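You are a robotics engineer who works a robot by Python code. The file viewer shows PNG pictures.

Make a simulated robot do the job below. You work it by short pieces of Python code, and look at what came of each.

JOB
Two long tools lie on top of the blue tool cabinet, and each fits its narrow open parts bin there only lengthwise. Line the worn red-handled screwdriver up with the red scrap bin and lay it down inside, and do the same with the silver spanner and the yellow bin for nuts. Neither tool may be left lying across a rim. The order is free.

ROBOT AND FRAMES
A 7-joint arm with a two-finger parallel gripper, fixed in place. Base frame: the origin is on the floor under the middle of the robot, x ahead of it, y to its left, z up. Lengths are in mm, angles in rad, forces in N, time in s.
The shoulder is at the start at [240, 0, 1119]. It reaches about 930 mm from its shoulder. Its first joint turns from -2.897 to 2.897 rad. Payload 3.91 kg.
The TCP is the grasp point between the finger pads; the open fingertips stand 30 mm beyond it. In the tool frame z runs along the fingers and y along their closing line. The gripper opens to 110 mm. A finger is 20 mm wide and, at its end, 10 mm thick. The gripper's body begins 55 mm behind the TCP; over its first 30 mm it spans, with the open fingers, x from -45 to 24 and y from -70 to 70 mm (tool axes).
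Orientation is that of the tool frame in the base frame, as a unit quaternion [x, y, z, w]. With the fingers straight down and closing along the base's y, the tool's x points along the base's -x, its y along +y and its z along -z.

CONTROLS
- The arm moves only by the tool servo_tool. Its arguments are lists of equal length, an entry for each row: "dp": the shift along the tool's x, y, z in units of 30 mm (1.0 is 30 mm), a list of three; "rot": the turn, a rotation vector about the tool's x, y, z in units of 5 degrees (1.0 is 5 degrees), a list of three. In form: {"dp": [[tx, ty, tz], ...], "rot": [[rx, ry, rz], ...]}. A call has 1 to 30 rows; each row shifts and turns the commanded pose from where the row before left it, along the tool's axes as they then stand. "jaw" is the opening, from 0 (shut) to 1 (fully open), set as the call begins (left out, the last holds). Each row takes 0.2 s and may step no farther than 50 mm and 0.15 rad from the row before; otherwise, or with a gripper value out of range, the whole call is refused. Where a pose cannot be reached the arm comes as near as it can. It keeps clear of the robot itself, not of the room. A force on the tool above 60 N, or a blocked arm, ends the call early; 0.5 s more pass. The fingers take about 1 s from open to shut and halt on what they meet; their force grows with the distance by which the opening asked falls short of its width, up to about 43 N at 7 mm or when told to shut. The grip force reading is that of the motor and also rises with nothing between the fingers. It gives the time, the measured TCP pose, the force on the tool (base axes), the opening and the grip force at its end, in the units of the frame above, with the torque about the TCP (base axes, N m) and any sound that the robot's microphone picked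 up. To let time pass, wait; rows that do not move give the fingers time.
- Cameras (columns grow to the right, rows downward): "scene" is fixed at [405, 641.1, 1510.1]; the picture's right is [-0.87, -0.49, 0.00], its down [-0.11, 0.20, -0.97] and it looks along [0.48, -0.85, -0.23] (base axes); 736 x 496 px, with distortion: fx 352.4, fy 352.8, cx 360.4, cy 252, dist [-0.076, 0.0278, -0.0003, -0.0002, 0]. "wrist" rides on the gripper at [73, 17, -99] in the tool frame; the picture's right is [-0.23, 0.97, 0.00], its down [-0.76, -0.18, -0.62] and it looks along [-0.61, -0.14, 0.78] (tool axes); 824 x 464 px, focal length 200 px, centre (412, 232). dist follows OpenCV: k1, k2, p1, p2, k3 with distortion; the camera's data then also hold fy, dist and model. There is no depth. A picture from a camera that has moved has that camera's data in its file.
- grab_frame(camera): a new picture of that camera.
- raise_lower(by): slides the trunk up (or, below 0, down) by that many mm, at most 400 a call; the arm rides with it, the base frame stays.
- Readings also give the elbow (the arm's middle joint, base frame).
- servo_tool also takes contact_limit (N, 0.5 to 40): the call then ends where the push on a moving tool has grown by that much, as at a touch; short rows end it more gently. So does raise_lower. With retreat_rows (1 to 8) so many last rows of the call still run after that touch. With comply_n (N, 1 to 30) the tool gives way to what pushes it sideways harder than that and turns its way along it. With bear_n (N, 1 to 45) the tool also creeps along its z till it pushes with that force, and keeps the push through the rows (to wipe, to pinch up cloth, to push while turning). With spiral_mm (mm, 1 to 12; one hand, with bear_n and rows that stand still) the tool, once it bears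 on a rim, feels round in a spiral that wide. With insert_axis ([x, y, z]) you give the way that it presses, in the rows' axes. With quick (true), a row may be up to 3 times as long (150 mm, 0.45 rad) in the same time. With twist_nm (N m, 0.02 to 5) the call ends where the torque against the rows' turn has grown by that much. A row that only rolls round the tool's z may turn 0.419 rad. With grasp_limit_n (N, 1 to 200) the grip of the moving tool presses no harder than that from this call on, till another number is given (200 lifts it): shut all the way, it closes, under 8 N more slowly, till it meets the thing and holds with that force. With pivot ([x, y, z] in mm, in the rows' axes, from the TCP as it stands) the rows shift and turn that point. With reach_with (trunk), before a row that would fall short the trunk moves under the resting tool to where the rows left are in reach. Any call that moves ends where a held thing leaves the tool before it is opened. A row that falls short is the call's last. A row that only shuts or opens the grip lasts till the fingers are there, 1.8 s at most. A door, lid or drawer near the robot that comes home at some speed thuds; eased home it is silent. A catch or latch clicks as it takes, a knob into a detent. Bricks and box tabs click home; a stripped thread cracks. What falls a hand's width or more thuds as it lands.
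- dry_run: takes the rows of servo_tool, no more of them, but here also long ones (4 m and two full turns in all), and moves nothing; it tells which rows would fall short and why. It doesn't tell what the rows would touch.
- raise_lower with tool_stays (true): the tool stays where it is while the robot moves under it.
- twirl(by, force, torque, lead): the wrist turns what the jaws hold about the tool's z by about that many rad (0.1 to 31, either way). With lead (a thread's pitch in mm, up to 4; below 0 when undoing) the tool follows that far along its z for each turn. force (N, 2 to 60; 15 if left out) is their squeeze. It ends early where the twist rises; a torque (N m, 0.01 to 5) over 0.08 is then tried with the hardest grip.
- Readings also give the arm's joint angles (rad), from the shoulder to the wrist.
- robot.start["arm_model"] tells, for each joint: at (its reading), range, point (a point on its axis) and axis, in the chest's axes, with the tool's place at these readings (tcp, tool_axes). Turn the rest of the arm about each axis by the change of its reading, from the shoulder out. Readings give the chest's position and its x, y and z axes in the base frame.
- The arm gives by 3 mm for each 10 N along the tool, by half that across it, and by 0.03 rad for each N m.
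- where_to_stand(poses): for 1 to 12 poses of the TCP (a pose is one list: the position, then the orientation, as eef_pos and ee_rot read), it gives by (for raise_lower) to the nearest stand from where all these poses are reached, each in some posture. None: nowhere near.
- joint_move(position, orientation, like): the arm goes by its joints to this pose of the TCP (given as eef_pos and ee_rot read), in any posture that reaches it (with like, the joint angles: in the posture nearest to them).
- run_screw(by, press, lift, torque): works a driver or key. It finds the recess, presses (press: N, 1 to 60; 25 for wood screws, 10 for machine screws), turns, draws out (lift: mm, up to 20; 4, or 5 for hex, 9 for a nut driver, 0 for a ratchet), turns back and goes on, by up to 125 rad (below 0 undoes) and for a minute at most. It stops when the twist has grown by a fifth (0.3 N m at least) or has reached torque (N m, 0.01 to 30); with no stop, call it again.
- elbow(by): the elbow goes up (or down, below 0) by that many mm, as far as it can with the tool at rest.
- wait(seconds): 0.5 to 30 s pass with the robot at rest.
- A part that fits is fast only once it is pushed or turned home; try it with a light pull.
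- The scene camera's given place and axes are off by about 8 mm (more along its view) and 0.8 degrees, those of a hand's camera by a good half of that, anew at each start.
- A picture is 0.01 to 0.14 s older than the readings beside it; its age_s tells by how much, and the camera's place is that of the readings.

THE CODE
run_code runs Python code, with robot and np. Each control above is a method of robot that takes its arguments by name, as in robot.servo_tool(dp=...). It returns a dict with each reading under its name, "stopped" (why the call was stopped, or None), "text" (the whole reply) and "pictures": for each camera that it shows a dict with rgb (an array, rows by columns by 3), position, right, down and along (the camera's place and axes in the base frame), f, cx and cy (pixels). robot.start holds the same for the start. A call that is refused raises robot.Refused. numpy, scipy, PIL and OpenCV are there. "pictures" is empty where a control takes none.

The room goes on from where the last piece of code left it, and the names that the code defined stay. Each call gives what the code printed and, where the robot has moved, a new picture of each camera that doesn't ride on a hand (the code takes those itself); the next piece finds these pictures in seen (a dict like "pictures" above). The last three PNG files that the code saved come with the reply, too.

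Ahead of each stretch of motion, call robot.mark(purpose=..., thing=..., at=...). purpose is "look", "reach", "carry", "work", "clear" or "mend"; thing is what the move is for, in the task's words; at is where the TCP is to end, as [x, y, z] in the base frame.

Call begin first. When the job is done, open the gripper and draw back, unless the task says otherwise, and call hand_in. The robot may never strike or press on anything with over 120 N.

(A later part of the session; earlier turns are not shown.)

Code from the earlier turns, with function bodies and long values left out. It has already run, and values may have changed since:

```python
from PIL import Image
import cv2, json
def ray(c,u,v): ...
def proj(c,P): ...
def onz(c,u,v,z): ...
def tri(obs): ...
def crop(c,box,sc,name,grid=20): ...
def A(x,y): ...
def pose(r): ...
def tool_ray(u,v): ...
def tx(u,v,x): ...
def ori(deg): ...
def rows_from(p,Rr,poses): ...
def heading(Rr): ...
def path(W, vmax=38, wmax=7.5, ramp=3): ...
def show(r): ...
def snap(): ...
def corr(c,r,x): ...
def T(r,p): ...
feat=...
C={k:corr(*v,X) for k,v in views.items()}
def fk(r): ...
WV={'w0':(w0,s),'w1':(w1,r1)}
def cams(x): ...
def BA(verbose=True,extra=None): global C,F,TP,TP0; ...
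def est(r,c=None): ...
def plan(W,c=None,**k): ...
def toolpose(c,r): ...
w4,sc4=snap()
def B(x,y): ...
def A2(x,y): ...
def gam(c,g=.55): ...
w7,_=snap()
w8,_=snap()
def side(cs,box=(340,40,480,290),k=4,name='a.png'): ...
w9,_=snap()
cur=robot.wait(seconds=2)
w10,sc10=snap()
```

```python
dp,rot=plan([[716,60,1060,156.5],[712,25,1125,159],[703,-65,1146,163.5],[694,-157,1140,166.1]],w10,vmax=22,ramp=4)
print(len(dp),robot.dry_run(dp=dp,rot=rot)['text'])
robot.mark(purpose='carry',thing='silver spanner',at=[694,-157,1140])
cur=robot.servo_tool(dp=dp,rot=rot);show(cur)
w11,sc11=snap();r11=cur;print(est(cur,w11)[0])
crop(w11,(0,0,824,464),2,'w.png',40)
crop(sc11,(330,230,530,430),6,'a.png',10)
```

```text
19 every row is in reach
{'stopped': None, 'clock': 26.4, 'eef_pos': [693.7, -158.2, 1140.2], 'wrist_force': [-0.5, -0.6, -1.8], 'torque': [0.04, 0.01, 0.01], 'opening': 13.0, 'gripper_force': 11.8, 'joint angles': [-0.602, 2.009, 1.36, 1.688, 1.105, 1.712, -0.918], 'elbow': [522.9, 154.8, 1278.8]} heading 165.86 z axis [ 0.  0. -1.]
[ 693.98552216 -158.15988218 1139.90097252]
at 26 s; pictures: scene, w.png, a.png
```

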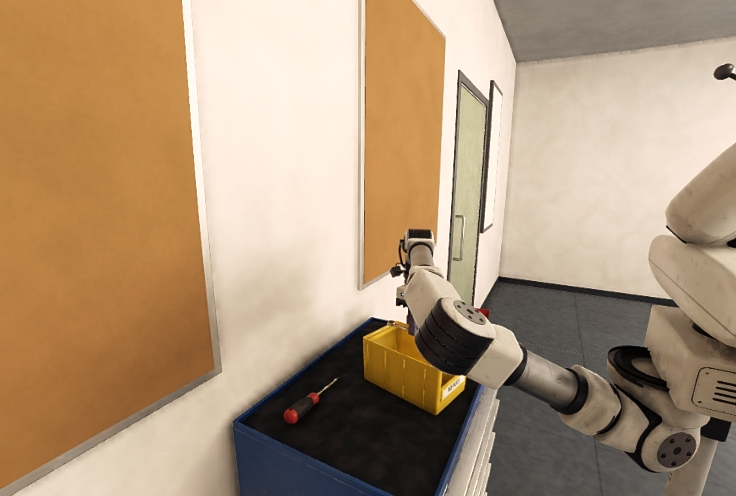

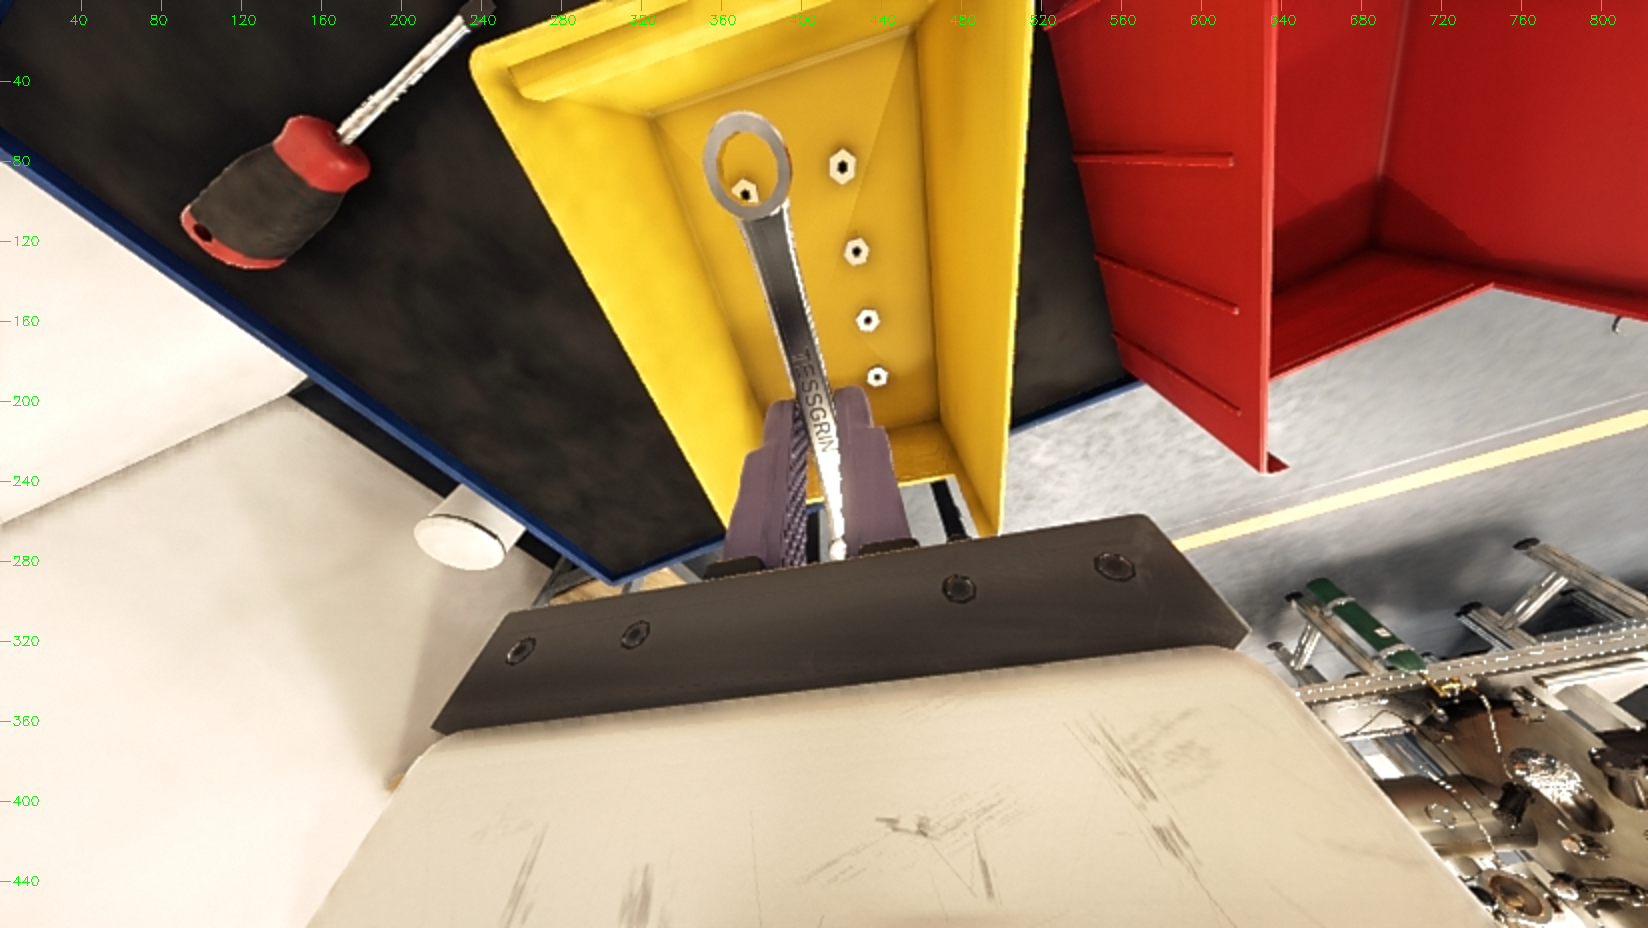

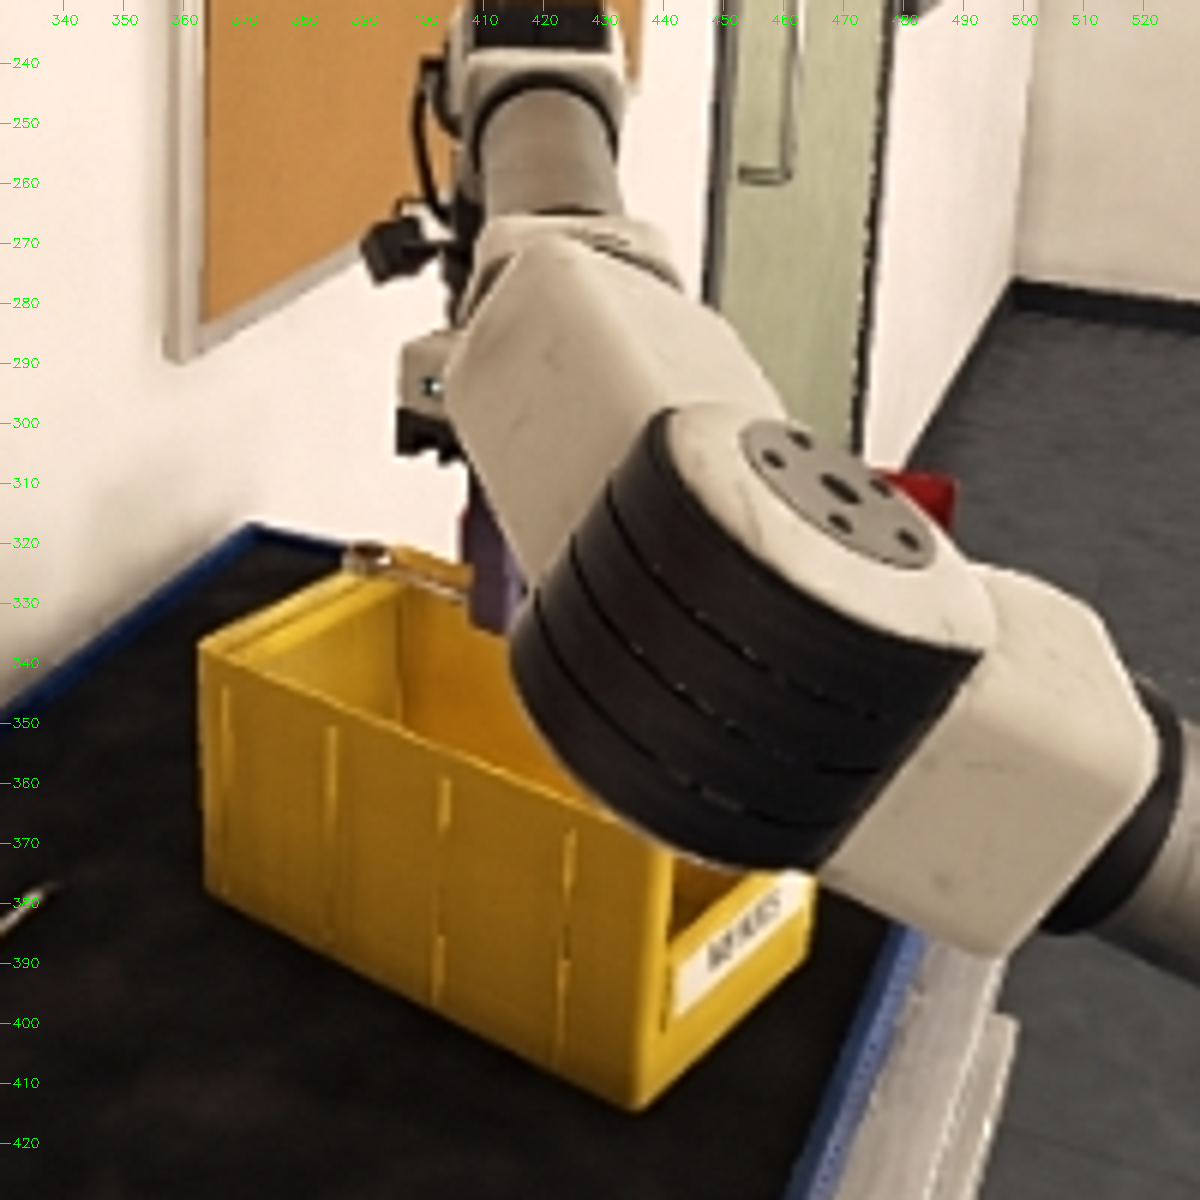

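```python
WV['w11']=(w11,r11)
feat['n2']={'w5':(607,9),'w11':(427.7,125.5)};feat['n3']={'w5':(603.5,65),'w11':(433.7,159.7)};feat['n4']={'w5':(600,108.5),'w11':(438.3,188.2)}
feat['ytbl']={'s':B(119,425),'w11':(235.5,26)}
feat['hole']['w11']=(101,116)
feat['rbfl']['w11']=(561,183)
feat['rtfl']={'s':A2(1304,226),'w11':(633,235.5)}
X=BA()
a=np.array([np.cos(np.radians(-13.9)),np.sin(np.radians(-13.9))]);n=np.array([-a[1],a[0]]);c0=np.array([694.1,-162.3])
def yb(P): return np.array([(P[:2]-c0)@a,(P[:2]-c0)@n,P[2]]).round(1)
print('tcp',yb(TP['w11'][0]))
for uv in [(421,83),(427.7,125.5),(433.7,159.7),(438.3,188.2),(372.3,97),(414,83),(428,83)]: print('nut',yb(onz(C['w11'],*uv,969)))
for uv in [(236,40),(300,154),(360,261),(516,5),(508,130),(500,260),(240,22),(298,1),(254,33),(342,0),(262,49)]: print('rim',uv,yb(onz(C['w11'],*uv,1083.5)))
for uv in [(325,58),(456,14),(470,210)]: print('floor',yb(onz(C['w11'],*uv,963)))
for al in (65,24,-20,-62): print(proj(C['w11'],np.r_[c0+a*al+n*24,969]))
crop(w11,(220,0,540,280),4,'w.png',20)
crop(gam(w11,.7),(70,0,270,150),7,'a.png',10)
```

```text
known w0 [10, 55, 30] [-0.9 -0.4]
known w0 [10, -55, 30] [ 0.3 -0.3]
known w0 [-10, -55, 30] [1.1 0.2]
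known w0 [-10, 55, 30] [-0.6  1.3]
known w1 [10, 23.15, 30] [-1.4 -0.3]
known w1 [10, -23.15, 30] [ 0.  -0.7]
known w1 [-10, -23.15, 30] [1.5 0.6]
known s [-10, -28, 30] [ 0.6 -0.1]
known s [-10, 28, 30] [-0.  -0.2]
known s [0, 65, 30] [ 0.6 -0.2]
known s [-10, -55, 30] [ 0.3 -0.6]
known s [-10, -24.7, 30] [ 0.3 -0.8]
known s [-10, 24.7, 30] [-1.  -0.5]
ring [807.8  57.1 967.3] {'s': [0.3, 0.1], 'w1': [-0.1, -0.1], 'w2': [0.3, -0.1], 'w3': [-0.2, 0.1]}
jawroot [689.2 139.4 963.7] {'s': [0.1, 0.1], 'w1': [-0.2, -0.4], 'w2': [-0.3, 0.2], 'w3': [0.3, 0.0]}
ybfl [600.1 -65.3 959.1] {'s': [-0.4, 0.4], 'w0': [-0.1, 0.3], 'w1': [0.1, -0.1], 'w2': [-0.1, 0.1], 'w5': [0.2, 0.4]}
ytfl [ 598.9  -62.4 1082.2] {'s': [-1.1, 0.4], 'w0': [0.2, -0.4], 'w1': [0.1, 0.2], 'w5': [0.1, -0.3]}
cabBL [981.7 187.7 968.1] {'s': [0.0, -0.2], 'w0': [0.0, -0.2], 'w1': [0.2, 0.1], 'w5': [-0.2, -0.2]}
cabFR [ 531.6 -486.6  964.4] {'s': [-0.1, -0.2], 'w0': [0.0, -0.1]}
rbfl [ 547.7 -335.5  961.6] {'s': [-0.2, -0.1], 'w0': [-0.1, -0.1], 'w11': [-0.0, 0.1]}
hole [881.8 113.4 989.2] {'s': [0.1, 0.5], 'w1': [0.1, -0.0], 'w2': [-0.2, -0.1], 'w5': [0.2, 0.2], 'w11': [-0.0, -0.0]}
ring2 [785.4  34.2 967.1] {'s': [0.3, 0.0], 'w5': [-0.1, -0.0]}
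ytfr [ 562.7 -205.4 1082.6] {'s': [-0.0, 0.0], 'w5': [0.0, 0.0]}
n2 [ 710.3 -191.7  967.3] {'w5': [0.3, 0.4], 'w11': [-0.2, -0.8]}
n3 [ 668.4 -181.7  967.9] {'w5': [-0.1, -0.1], 'w11': [0.1, 0.2]}
n4 [ 627.7 -171.4  968.8] {'w5': [-0.1, -0.2], 'w11': [0.1, 0.2]}
ytbl [ 823.6 -120.3 1082.1] {'s': [0.1, 0.0], 'w11': [-0.0, -0.0]}
rtfl [ 543.6 -337.3 1081.2] {'s': [-0.2, 0.5], 'w11': [0.1, 0.1]}
[[ 5.5797 -9.5438 -2.0919 -0.0076 -0.0052 -0.0012]
 [ 1.5836  0.6674  2.6876 -0.0141  0.005  -0.0038]
 [ 0.0107  0.2414 -0.8226 -0.0002  0.0003  0.0004]
 [-0.3331 -0.4198 -0.3237 -0.0008  0.0009  0.0005]
 [ 0.3976  0.2661 -0.0097  0.0002 -0.0003 -0.0007]
 [-0.2322  0.7716  0.2241  0.      0.      0.0004]
 [-0.4596 -0.4748  0.4717  0.0002 -0.     -0.0004]
 [ 0.5003 -0.1428  0.4247 -0.0002 -0.0001 -0.0001]]
tcp [  -0.6    4.  1140.3]
nut [ 64.3 -25.1 969. ]
nut [ 22.3 -24.7 969. ]
nut [-19.6 -25.  969. ]
nut [-61.8 -24.7 969. ]
nut [ 64.5  30.  969. ]
nut [ 66.  -17.8 969. ]
nut [ 62.5 -32.5 969. ]
rim (236, 40) [ 110.6   74.9 1083.5]
rim (300, 154) [  47.8   75.4 1083.5]
rim (360, 261) [ -69.3   76.4 1083.5]
rim (516, 5) [  88.8  -74.8 1083.5]
rim (508, 130) [  28.6  -74.3 1083.5]
rim (500, 260) [-105.2  -73.5 1083.5]
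rim (240, 22) [ 115.9   67.6 1083.5]
rim (298, 1) [ 115.6   33.6 1083.5]
rim (254, 33) [ 110.7   63.4 1083.5]
rim (342, 0) [ 110.8   11.8 1083.5]
rim (262, 49) [ 104.1   63.5 1083.5]
floor [107.1  66.6 963. ]
floor [107.4 -67.9 963. ]
floor [-114.8  -68.9  963. ]
[[377.32053131  94.98980698]]
[[388.5019356 134.2683095]]
[[398.23703234 168.46616265]]
[[405.90670187 195.40849708]]
at 26 s; pictures: w.png, a.png
```

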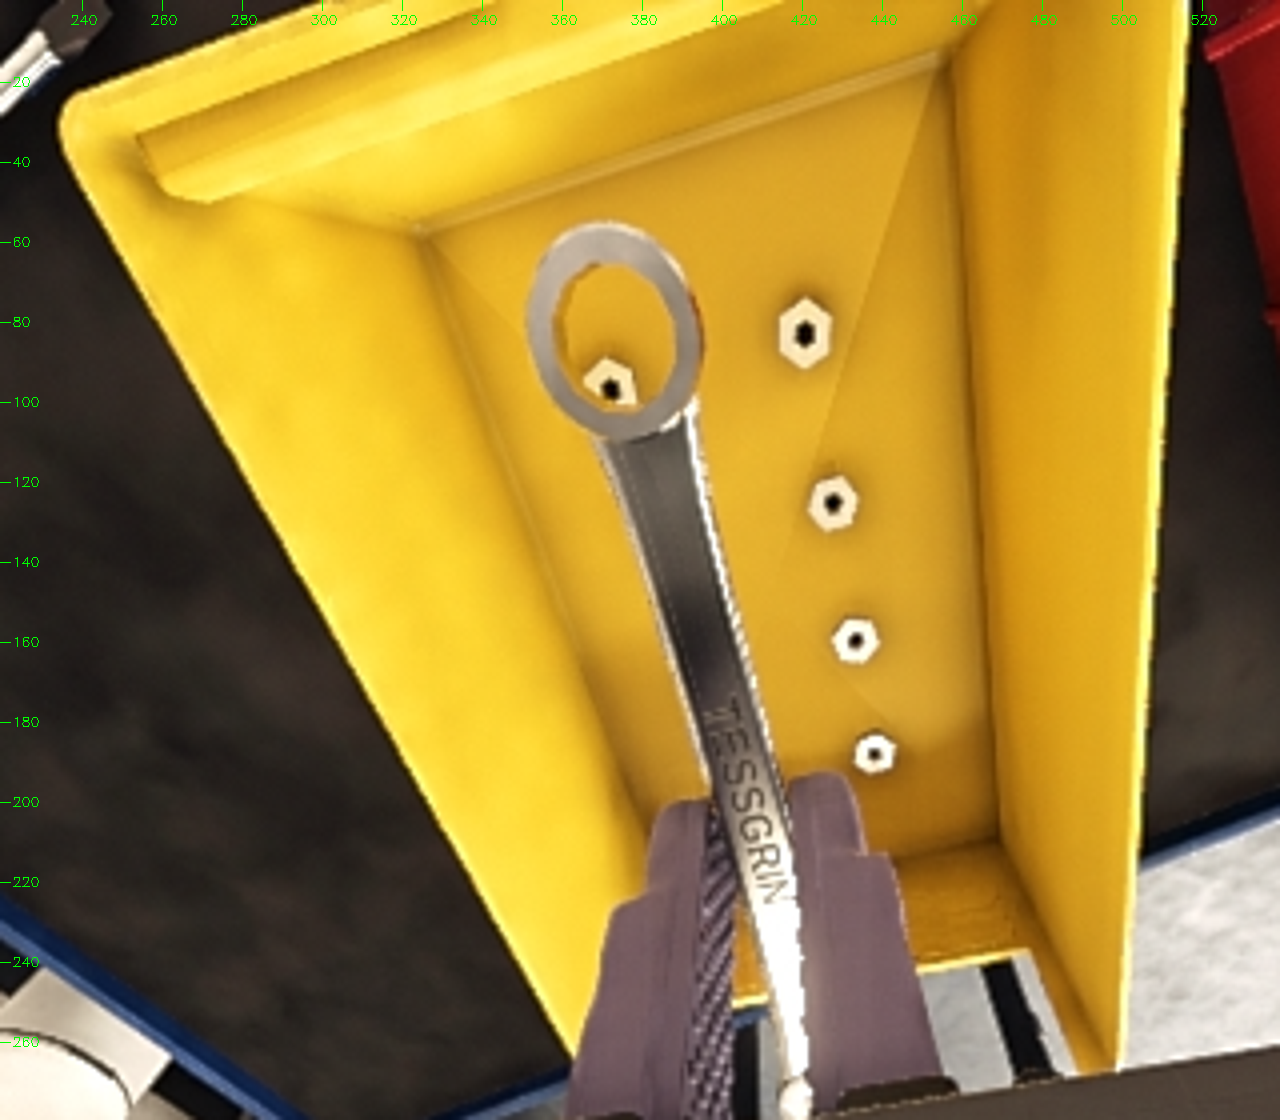

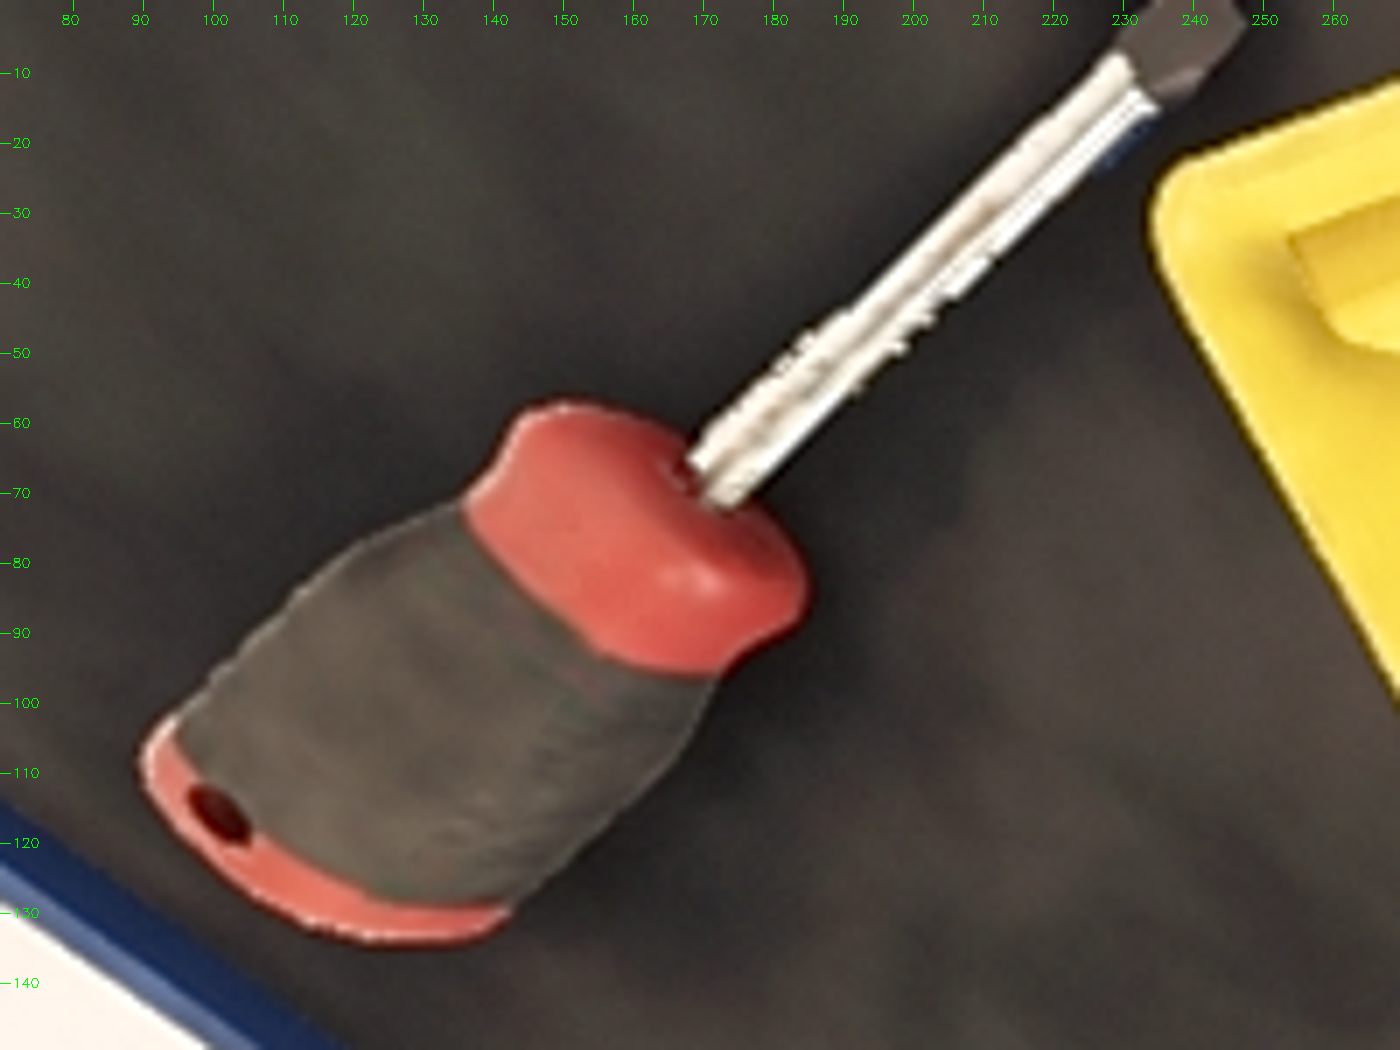

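```python
tg=c0+0.5*a+2.5*n
dp,rot=plan([[*tg,1100,166.1],[*tg,1036,166.1]],w11,vmax=22,ramp=3)
robot.mark(purpose='carry',thing='silver spanner',at=[float(tg[0]),float(tg[1]),993])
cur=robot.servo_tool(dp=dp,rot=rot);show(cur)
w12,sc12=snap();r12=cur;p,Rr=est(cur,w12);print(yb(p))
crop(w12,(0,0,824,464),2,'w.png',40)
crop(sc12,(330,260,530,430),6,'a.png',10)
```

```text
{'stopped': None, 'clock': 28.3, 'eef_pos': [695.0, -158.9, 1034.1], 'wrist_force': [1.4, 0.0, -0.2], 'torque': [0.01, 0.02, -0.02], 'opening': 13.0, 'gripper_force': 11.6, 'joint angles': [-0.613, 1.894, 1.504, 1.824, 1.241, 1.553, -0.977], 'elbow': [537.9, 167.1, 1236.7]} heading 166.22 z axis [-0.002   0.0002 -1.    ]
[  -0.3    3.5 1035.3]
at 28 s; pictures: scene, w.png, a.png
```

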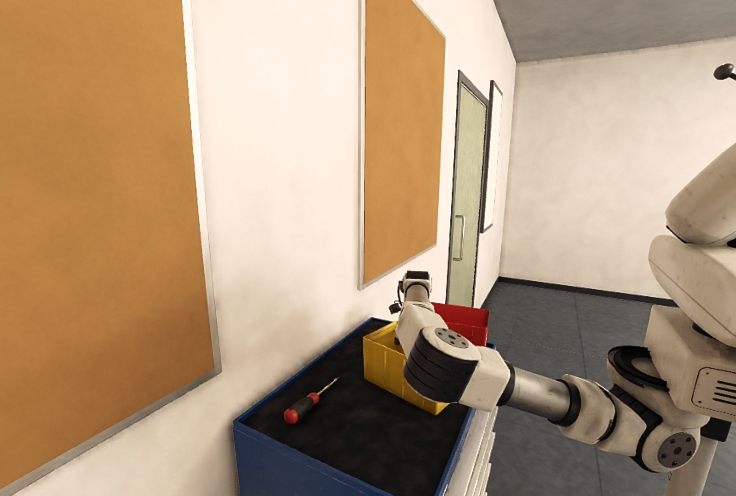

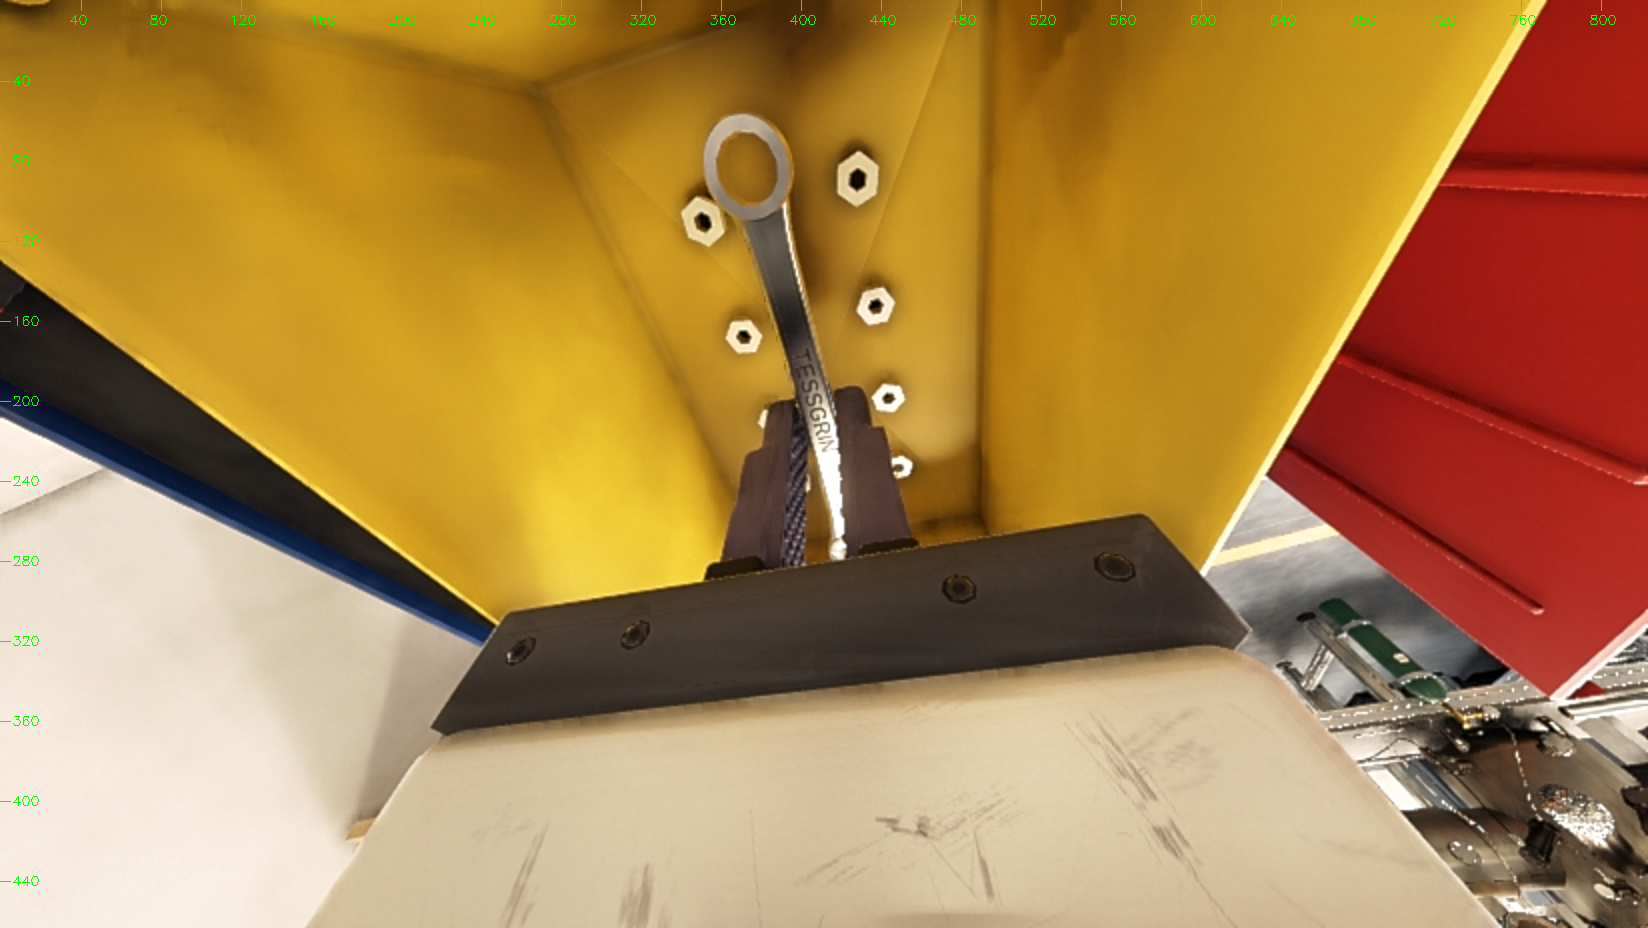

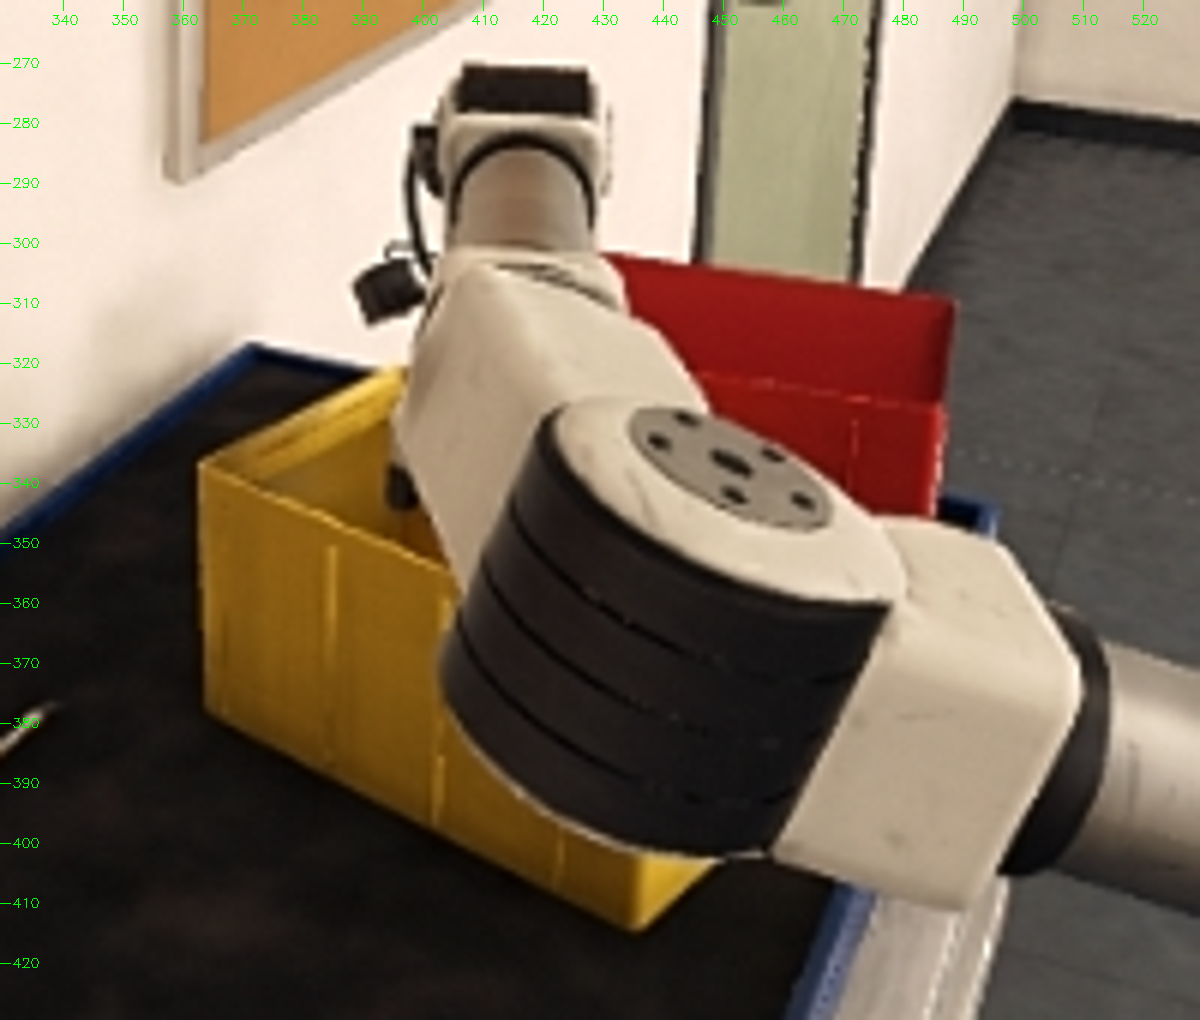

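```python
def descend(tg,h,zs,c,lim=2.5):
    global cur
    p,Rr=est(cur,c)
    poses=[(np.r_[p[:2]+(np.array(tg)-p[:2])*min(1,(i+1)/4),z],ori(h)) for i,z in enumerate(zs)]
    dp,rot=rows_from(p,Rr,poses)
    cur=robot.servo_tool(dp=dp,rot=rot,contact_limit=lim);show(cur)
descend(tg,166.1,[1030,1025,1020,1015,1010,1005,1001,998,996,994.5,993.5,992.5,991.5,990.5],w12)
w13,sc13=snap();r13=cur;p,Rr=est(cur,w13);print(yb(p))
crop(w13,(0,0,824,464),2,'w.png',40)
```

```text
{'stopped': "stopped in row 14: the force on the tool changed by as much as was asked; the commanded pose now lies on the row's line, as far along as the tool got", 'clock': 31.7, 'eef_pos': [695.3, -160.6, 993.8], 'wrist_force': [0.2, -0.2, 0.4], 'torque': [0.01, 0.02, 0.0], 'opening': 13.0, 'gripper_force': 11.7, 'joint angles': [-0.602, 1.848, 1.573, 1.85, 1.304, 1.494, -0.997], 'elbow': [544.8, 165.8, 1217.8]} heading 166.22 z axis [-0.002   0.0002 -1.    ]
[  1.    2.1 994.6]
at 32 s; pictures: scene, w.png
```

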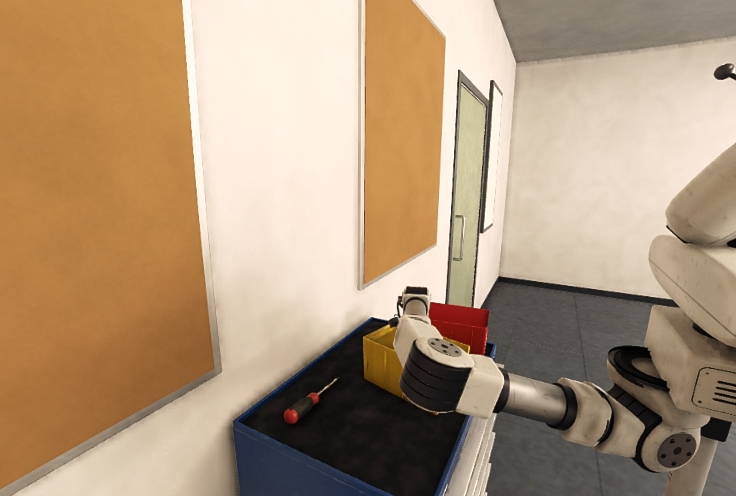

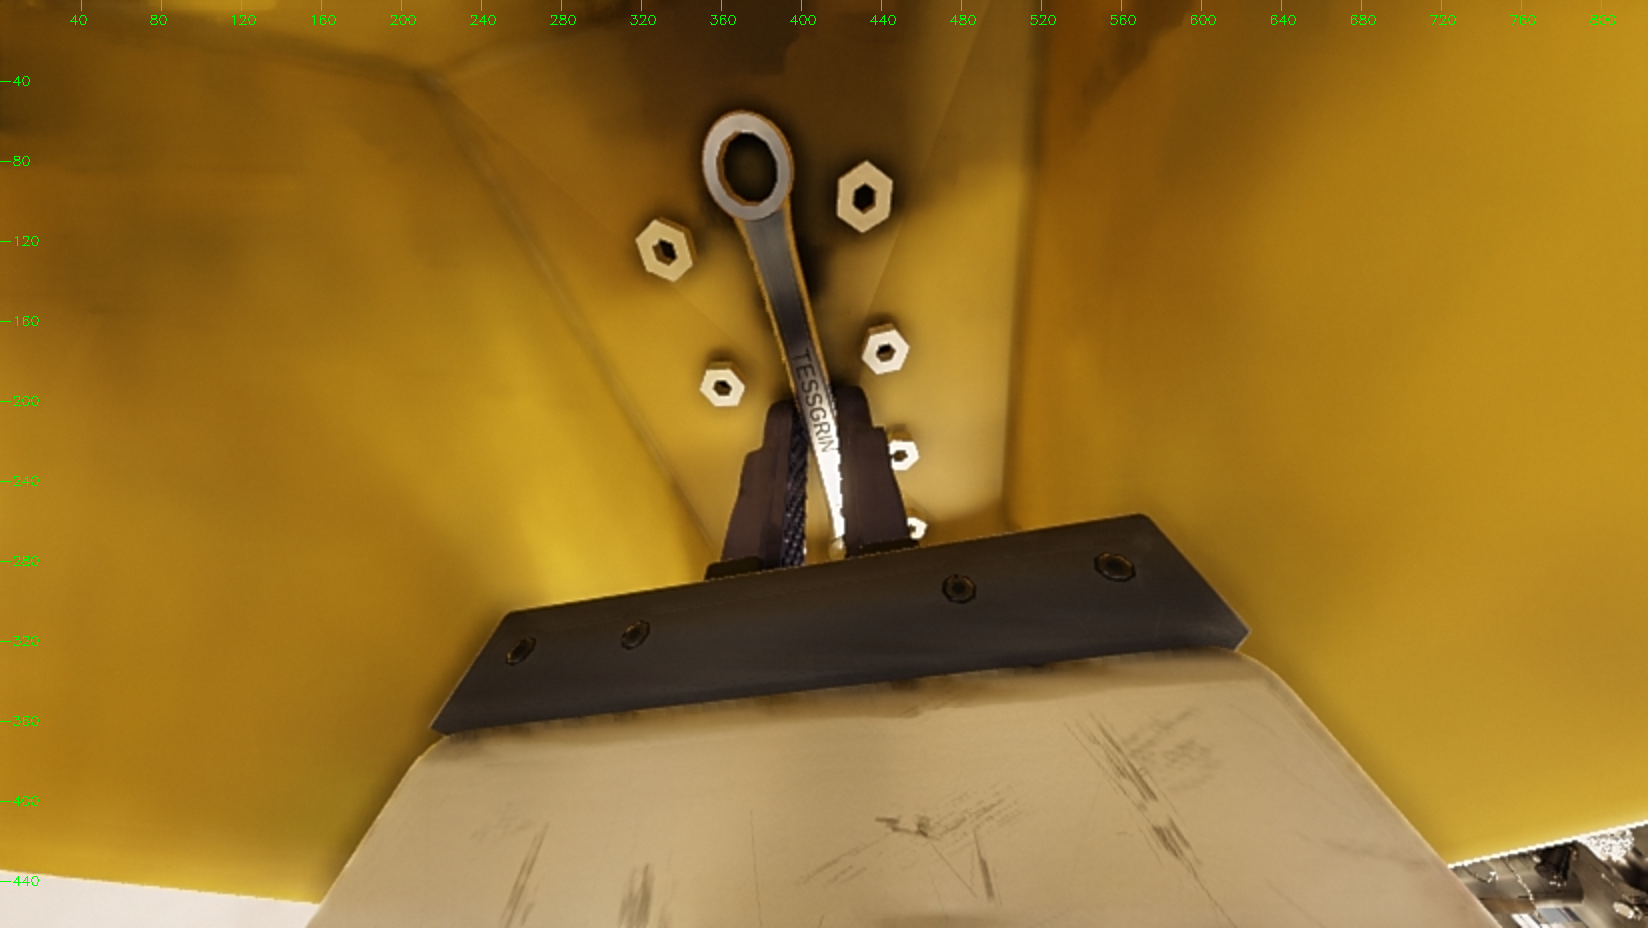

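```python
for z in (974,977):
    print(z)
    for v,k,uv in [('w11','root',(168.5,68.5)),('w11','blade',(232,11.5)),('w5','root',(308.5,21)),('w5','shaft',(321,0)),('s','butt',(290.3,415.7)),('s','shaft',(318,393.5)),('s','blade',(336,378.3)),('s','tip',(339.5,376))]:
        print(v,k,onz(C[v],*uv,z).round(1))
def ortho(c,x0,x1,y0,y1,z,k=4):
    xs=np.arange(x1,x0,-1/k);ys=np.arange(y1,y0,-1/k)
    Xg,Yg=np.meshgrid(xs,ys,indexing='ij')
    P=np.c_[Xg.ravel(),Yg.ravel(),np.full(Xg.size,z)]-c['position']
    q=np.c_[P@c['right'],P@c['down']]/np.maximum(P@c['along'],1e-3)[:,None]
    if 'dist' in c:
        r2=(q**2).sum(1);q=q*(1+c['dist'][0]*r2+c['dist'][1]*r2**2)[:,None]
    uv=(q*[c['f'],c.get('fy',c['f'])]+[c['cx'],c['cy']]).astype(np.float32).reshape(*Xg.shape,2)
    im=cv2.remap(gam(c,.7)['rgb'],uv[...,0],uv[...,1],cv2.INTER_CUBIC)
    for x in range(int(np.ceil(x0/20))*20,x1,20):
        r=int((x1-x)*k);cv2.line(im,(0,r),(12,r),(0,255,0),1);cv2.putText(im,str(x),(14,r+4),0,.45,(0,255,0),1)
    for y in range(int(np.ceil(y0/20))*20,y1,20):
        r=int((y1-y)*k);cv2.line(im,(r,0),(r,12),(0,255,0),1);cv2.putText(im,str(y),(r-12,26),0,.45,(0,255,0),1)
    return im
Image.fromarray(np.vstack([ortho(C[v],845,920,-110,160,977,4) for v in ('s','w1','w5','w11')])).save('a.png')
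```

```text
974
w11 root [877.5  18.8 974. ]
w11 blade [873.5 -74.7 974. ]
w5 root [876.1  22.8 974. ]
w5 shaft [876.4   3.3 974. ]
s butt [881. 115. 974.]
s shaft [875.5  15.8 974. ]
s blade [873.1 -62.5 974. ]
s tip [870.9 -76.4 974. ]
977
w11 root [876.1  16.4 977. ]
w11 blade [872.2 -76.  977. ]
w5 root [875.1  22.3 977. ]
w5 shaft [875.4   3.  977. ]
s butt [878.4 117.9 977. ]
s shaft [872.9  19.3 977. ]
s blade [870.5 -58.6 977. ]
s tip [868.3 -72.4 977. ]
at 32 s; pictures: a.png
```

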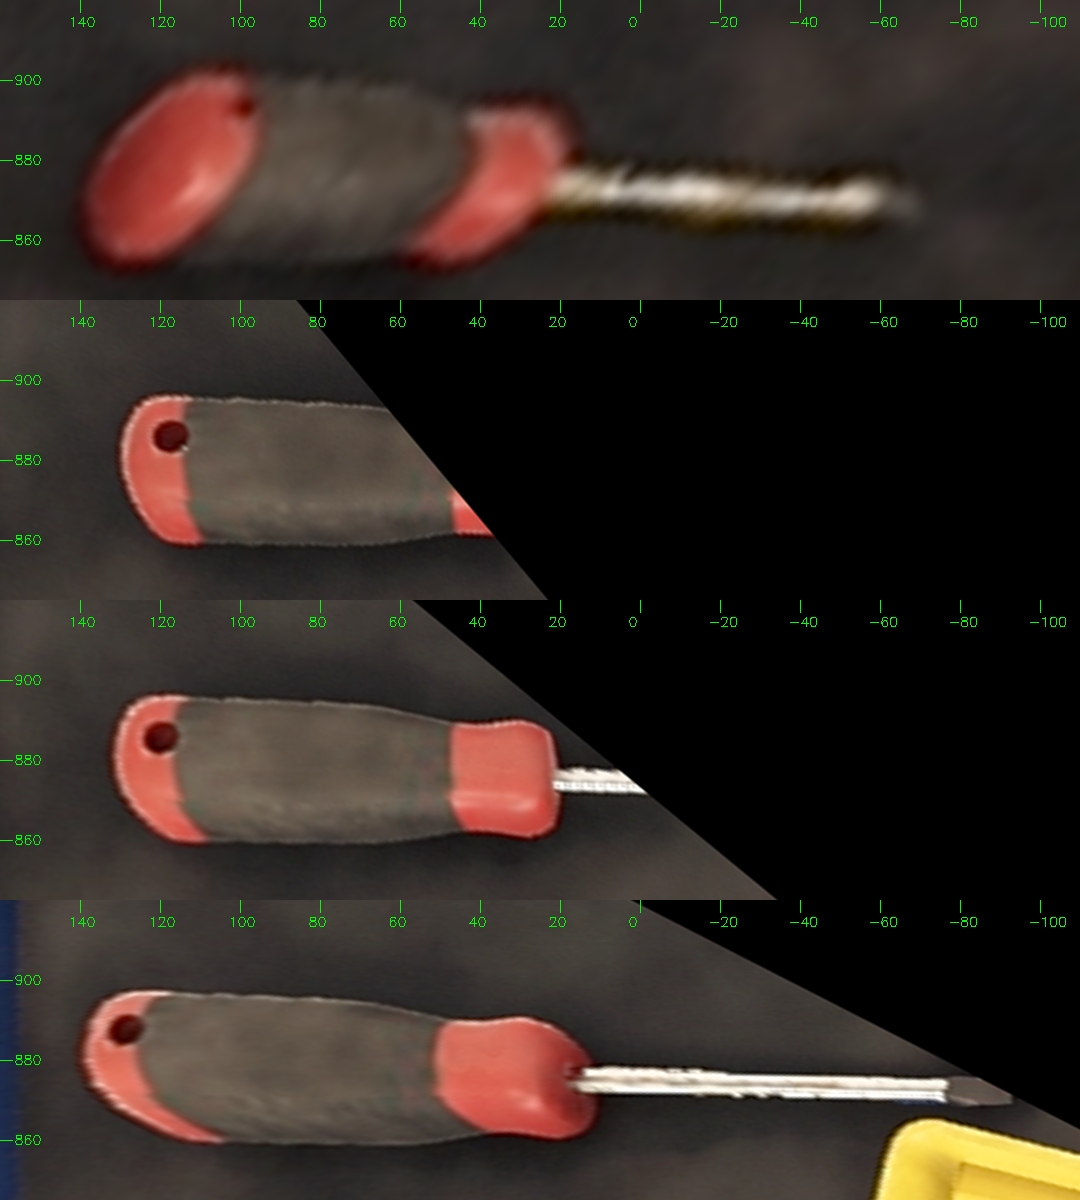

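```python
dp,rot=plan([[*tg,1070,166.1],[tg[0]+3,tg[1]+3,1110,165.5],[tg[0]+14,tg[1]+16,1140,161]],w13,vmax=32,ramp=2)
robot.mark(purpose='clear',thing='silver spanner',at=[float(tg[0]+14),float(tg[1]+16),1140])
cur=robot.servo_tool(dp=[[0,0,0]],rot=[[0,0,0]],jaw=0.19);show(cur)
assert cur['opening']>18
cur=robot.servo_tool(dp=dp,rot=rot);show(cur)
w14,sc14=snap();r14=cur
crop(w14,(0,0,824,464),2,'a.png',40)
assert cur['stopped'] is None
dp,rot=plan([[790,-70,1146,125],[868,10,1135,89]],w14,vmax=32,ramp=2)
print(len(dp),robot.dry_run(dp=dp,rot=rot)['text'])
robot.mark(purpose='reach',thing='red-handled screwdriver',at=[868,10,1135])
cur=robot.servo_tool(dp=dp,rot=rot,jaw=0.56);show(cur)
w15,sc15=snap();r15=cur
crop(w15,(0,0,824,464),2,'w.png',40)
```

```text
{'stopped': None, 'clock': 32.5, 'eef_pos': [695.3, -160.6, 993.8], 'wrist_force': [-0.2, 0.0, 0.1], 'torque': [0.02, -0.01, -0.01], 'opening': 20.9, 'gripper_force': 0.0, 'joint angles': [-0.602, 1.848, 1.573, 1.85, 1.304, 1.494, -0.997], 'elbow': [544.8, 165.8, 1217.8]} heading 166.22 z axis [-0.002   0.0002 -1.    ]
{'stopped': None, 'clock': 34.2, 'eef_pos': [708.3, -144.9, 1139.3], 'wrist_force': [-0.1, -0.2, 0.1], 'torque': [-0.05, 0.0, -0.01], 'opening': 20.9, 'gripper_force': 0.1, 'joint angles': [-0.62, 2.0, 1.363, 1.655, 1.121, 1.717, -0.78], 'elbow': [523.0, 162.2, 1275.3]} heading 160.89 z axis [ 0.0033 -0.0046 -1.    ]
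12 every row is in reach
{'stopped': None, 'clock': 37.1, 'eef_pos': [866.5, 10.7, 1134.9], 'wrist_force': [0.6, 0.1, 0.1], 'torque': [0.0, 0.01, -0.03], 'opening': 61.0, 'gripper_force': 0.0, 'joint angles': [-0.541, 1.866, 1.403, 1.002, 1.407, 1.869, 1.075], 'elbow': [553.8, 149.4, 1228.4]} heading 89.03 z axis [-0.0014  0.0043 -1.    ]
at 37 s; pictures: scene, a.png, w.png
```

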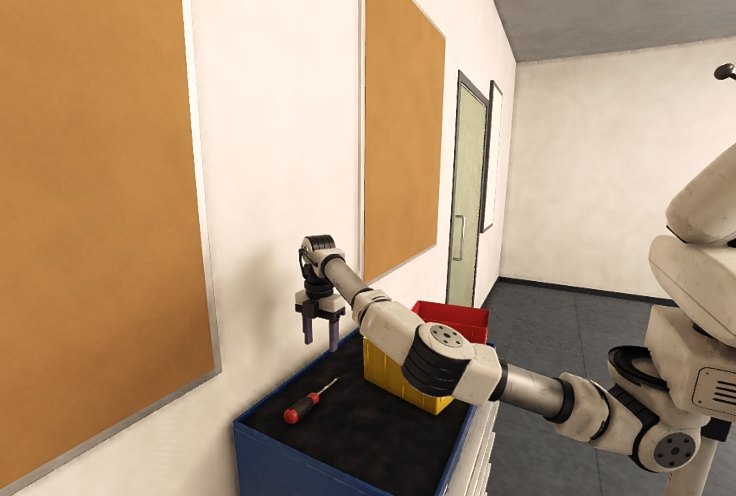

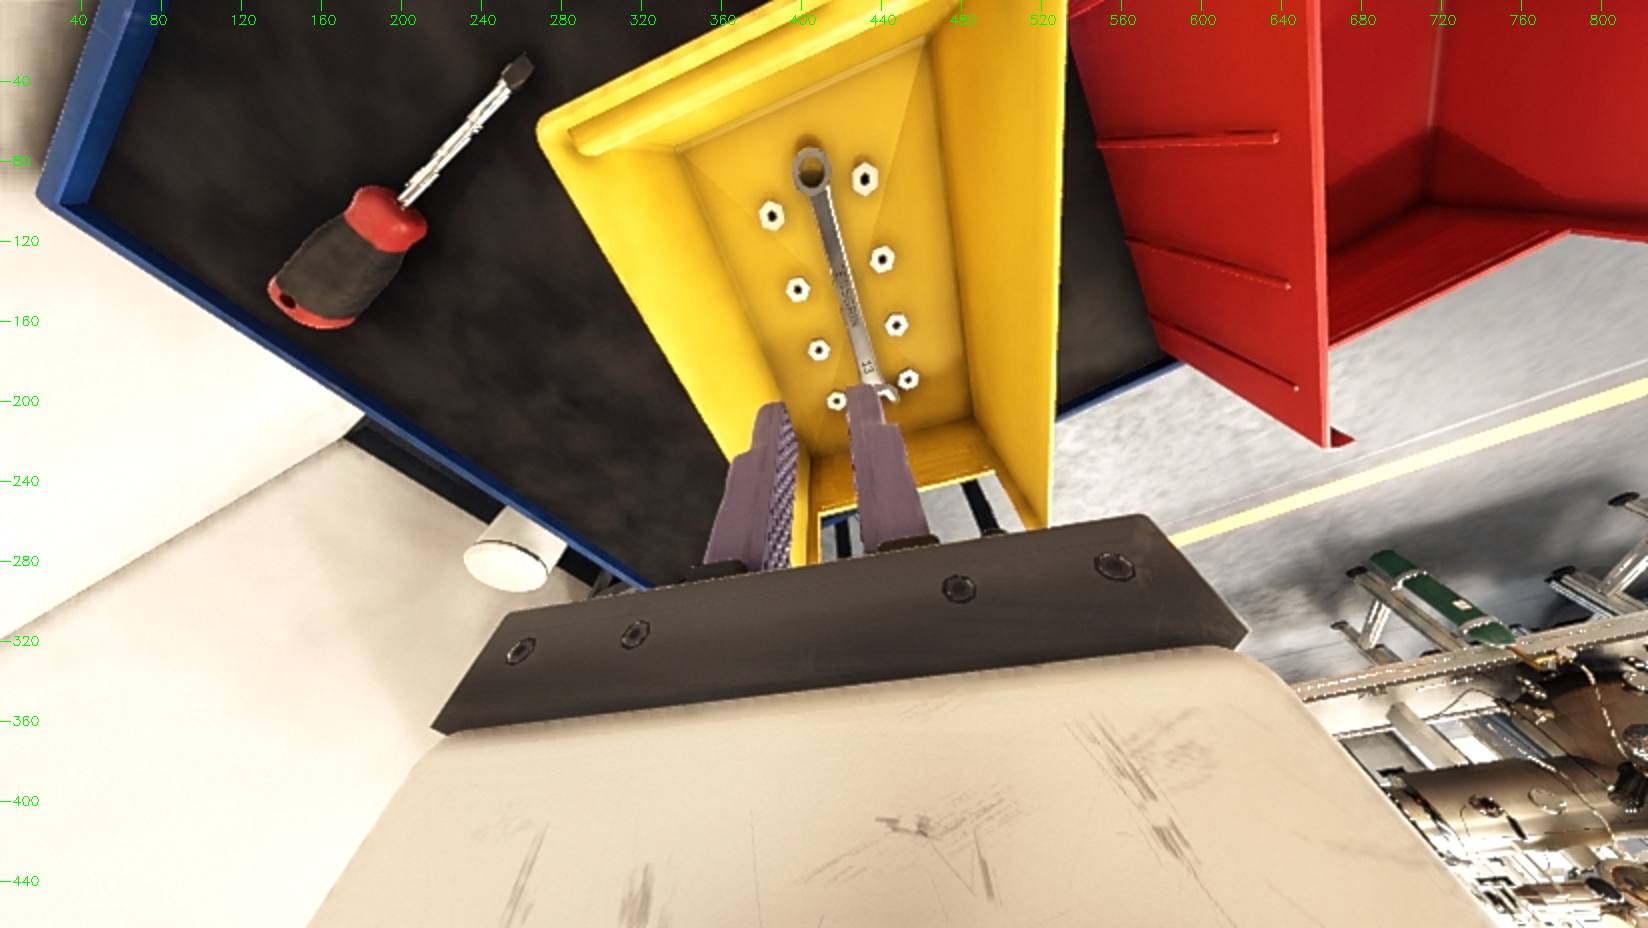

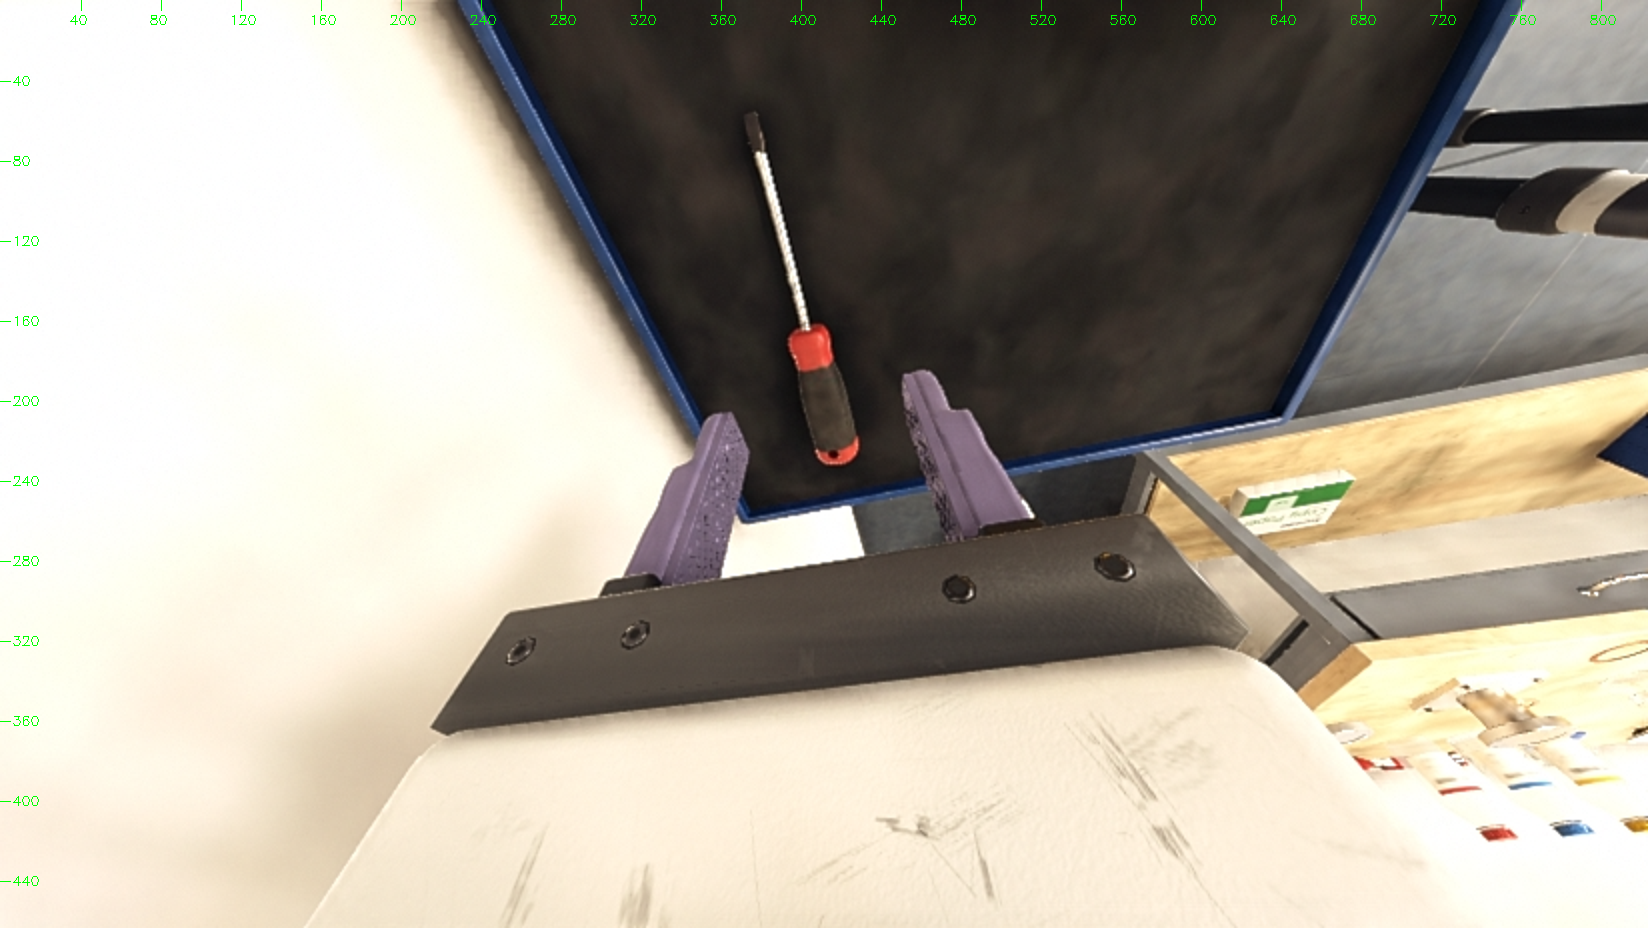

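```python
crop(gam(w15,.7),(350,45,450,245),6,'a.png',10)
crop(gam(w14,.7),(125,15,285,170),7,'b.png',10)
crop(w14,(255,0,555,290),4,'w.png',10)
```

```text
at 37 s; pictures: a.png, b.png, w.png
```

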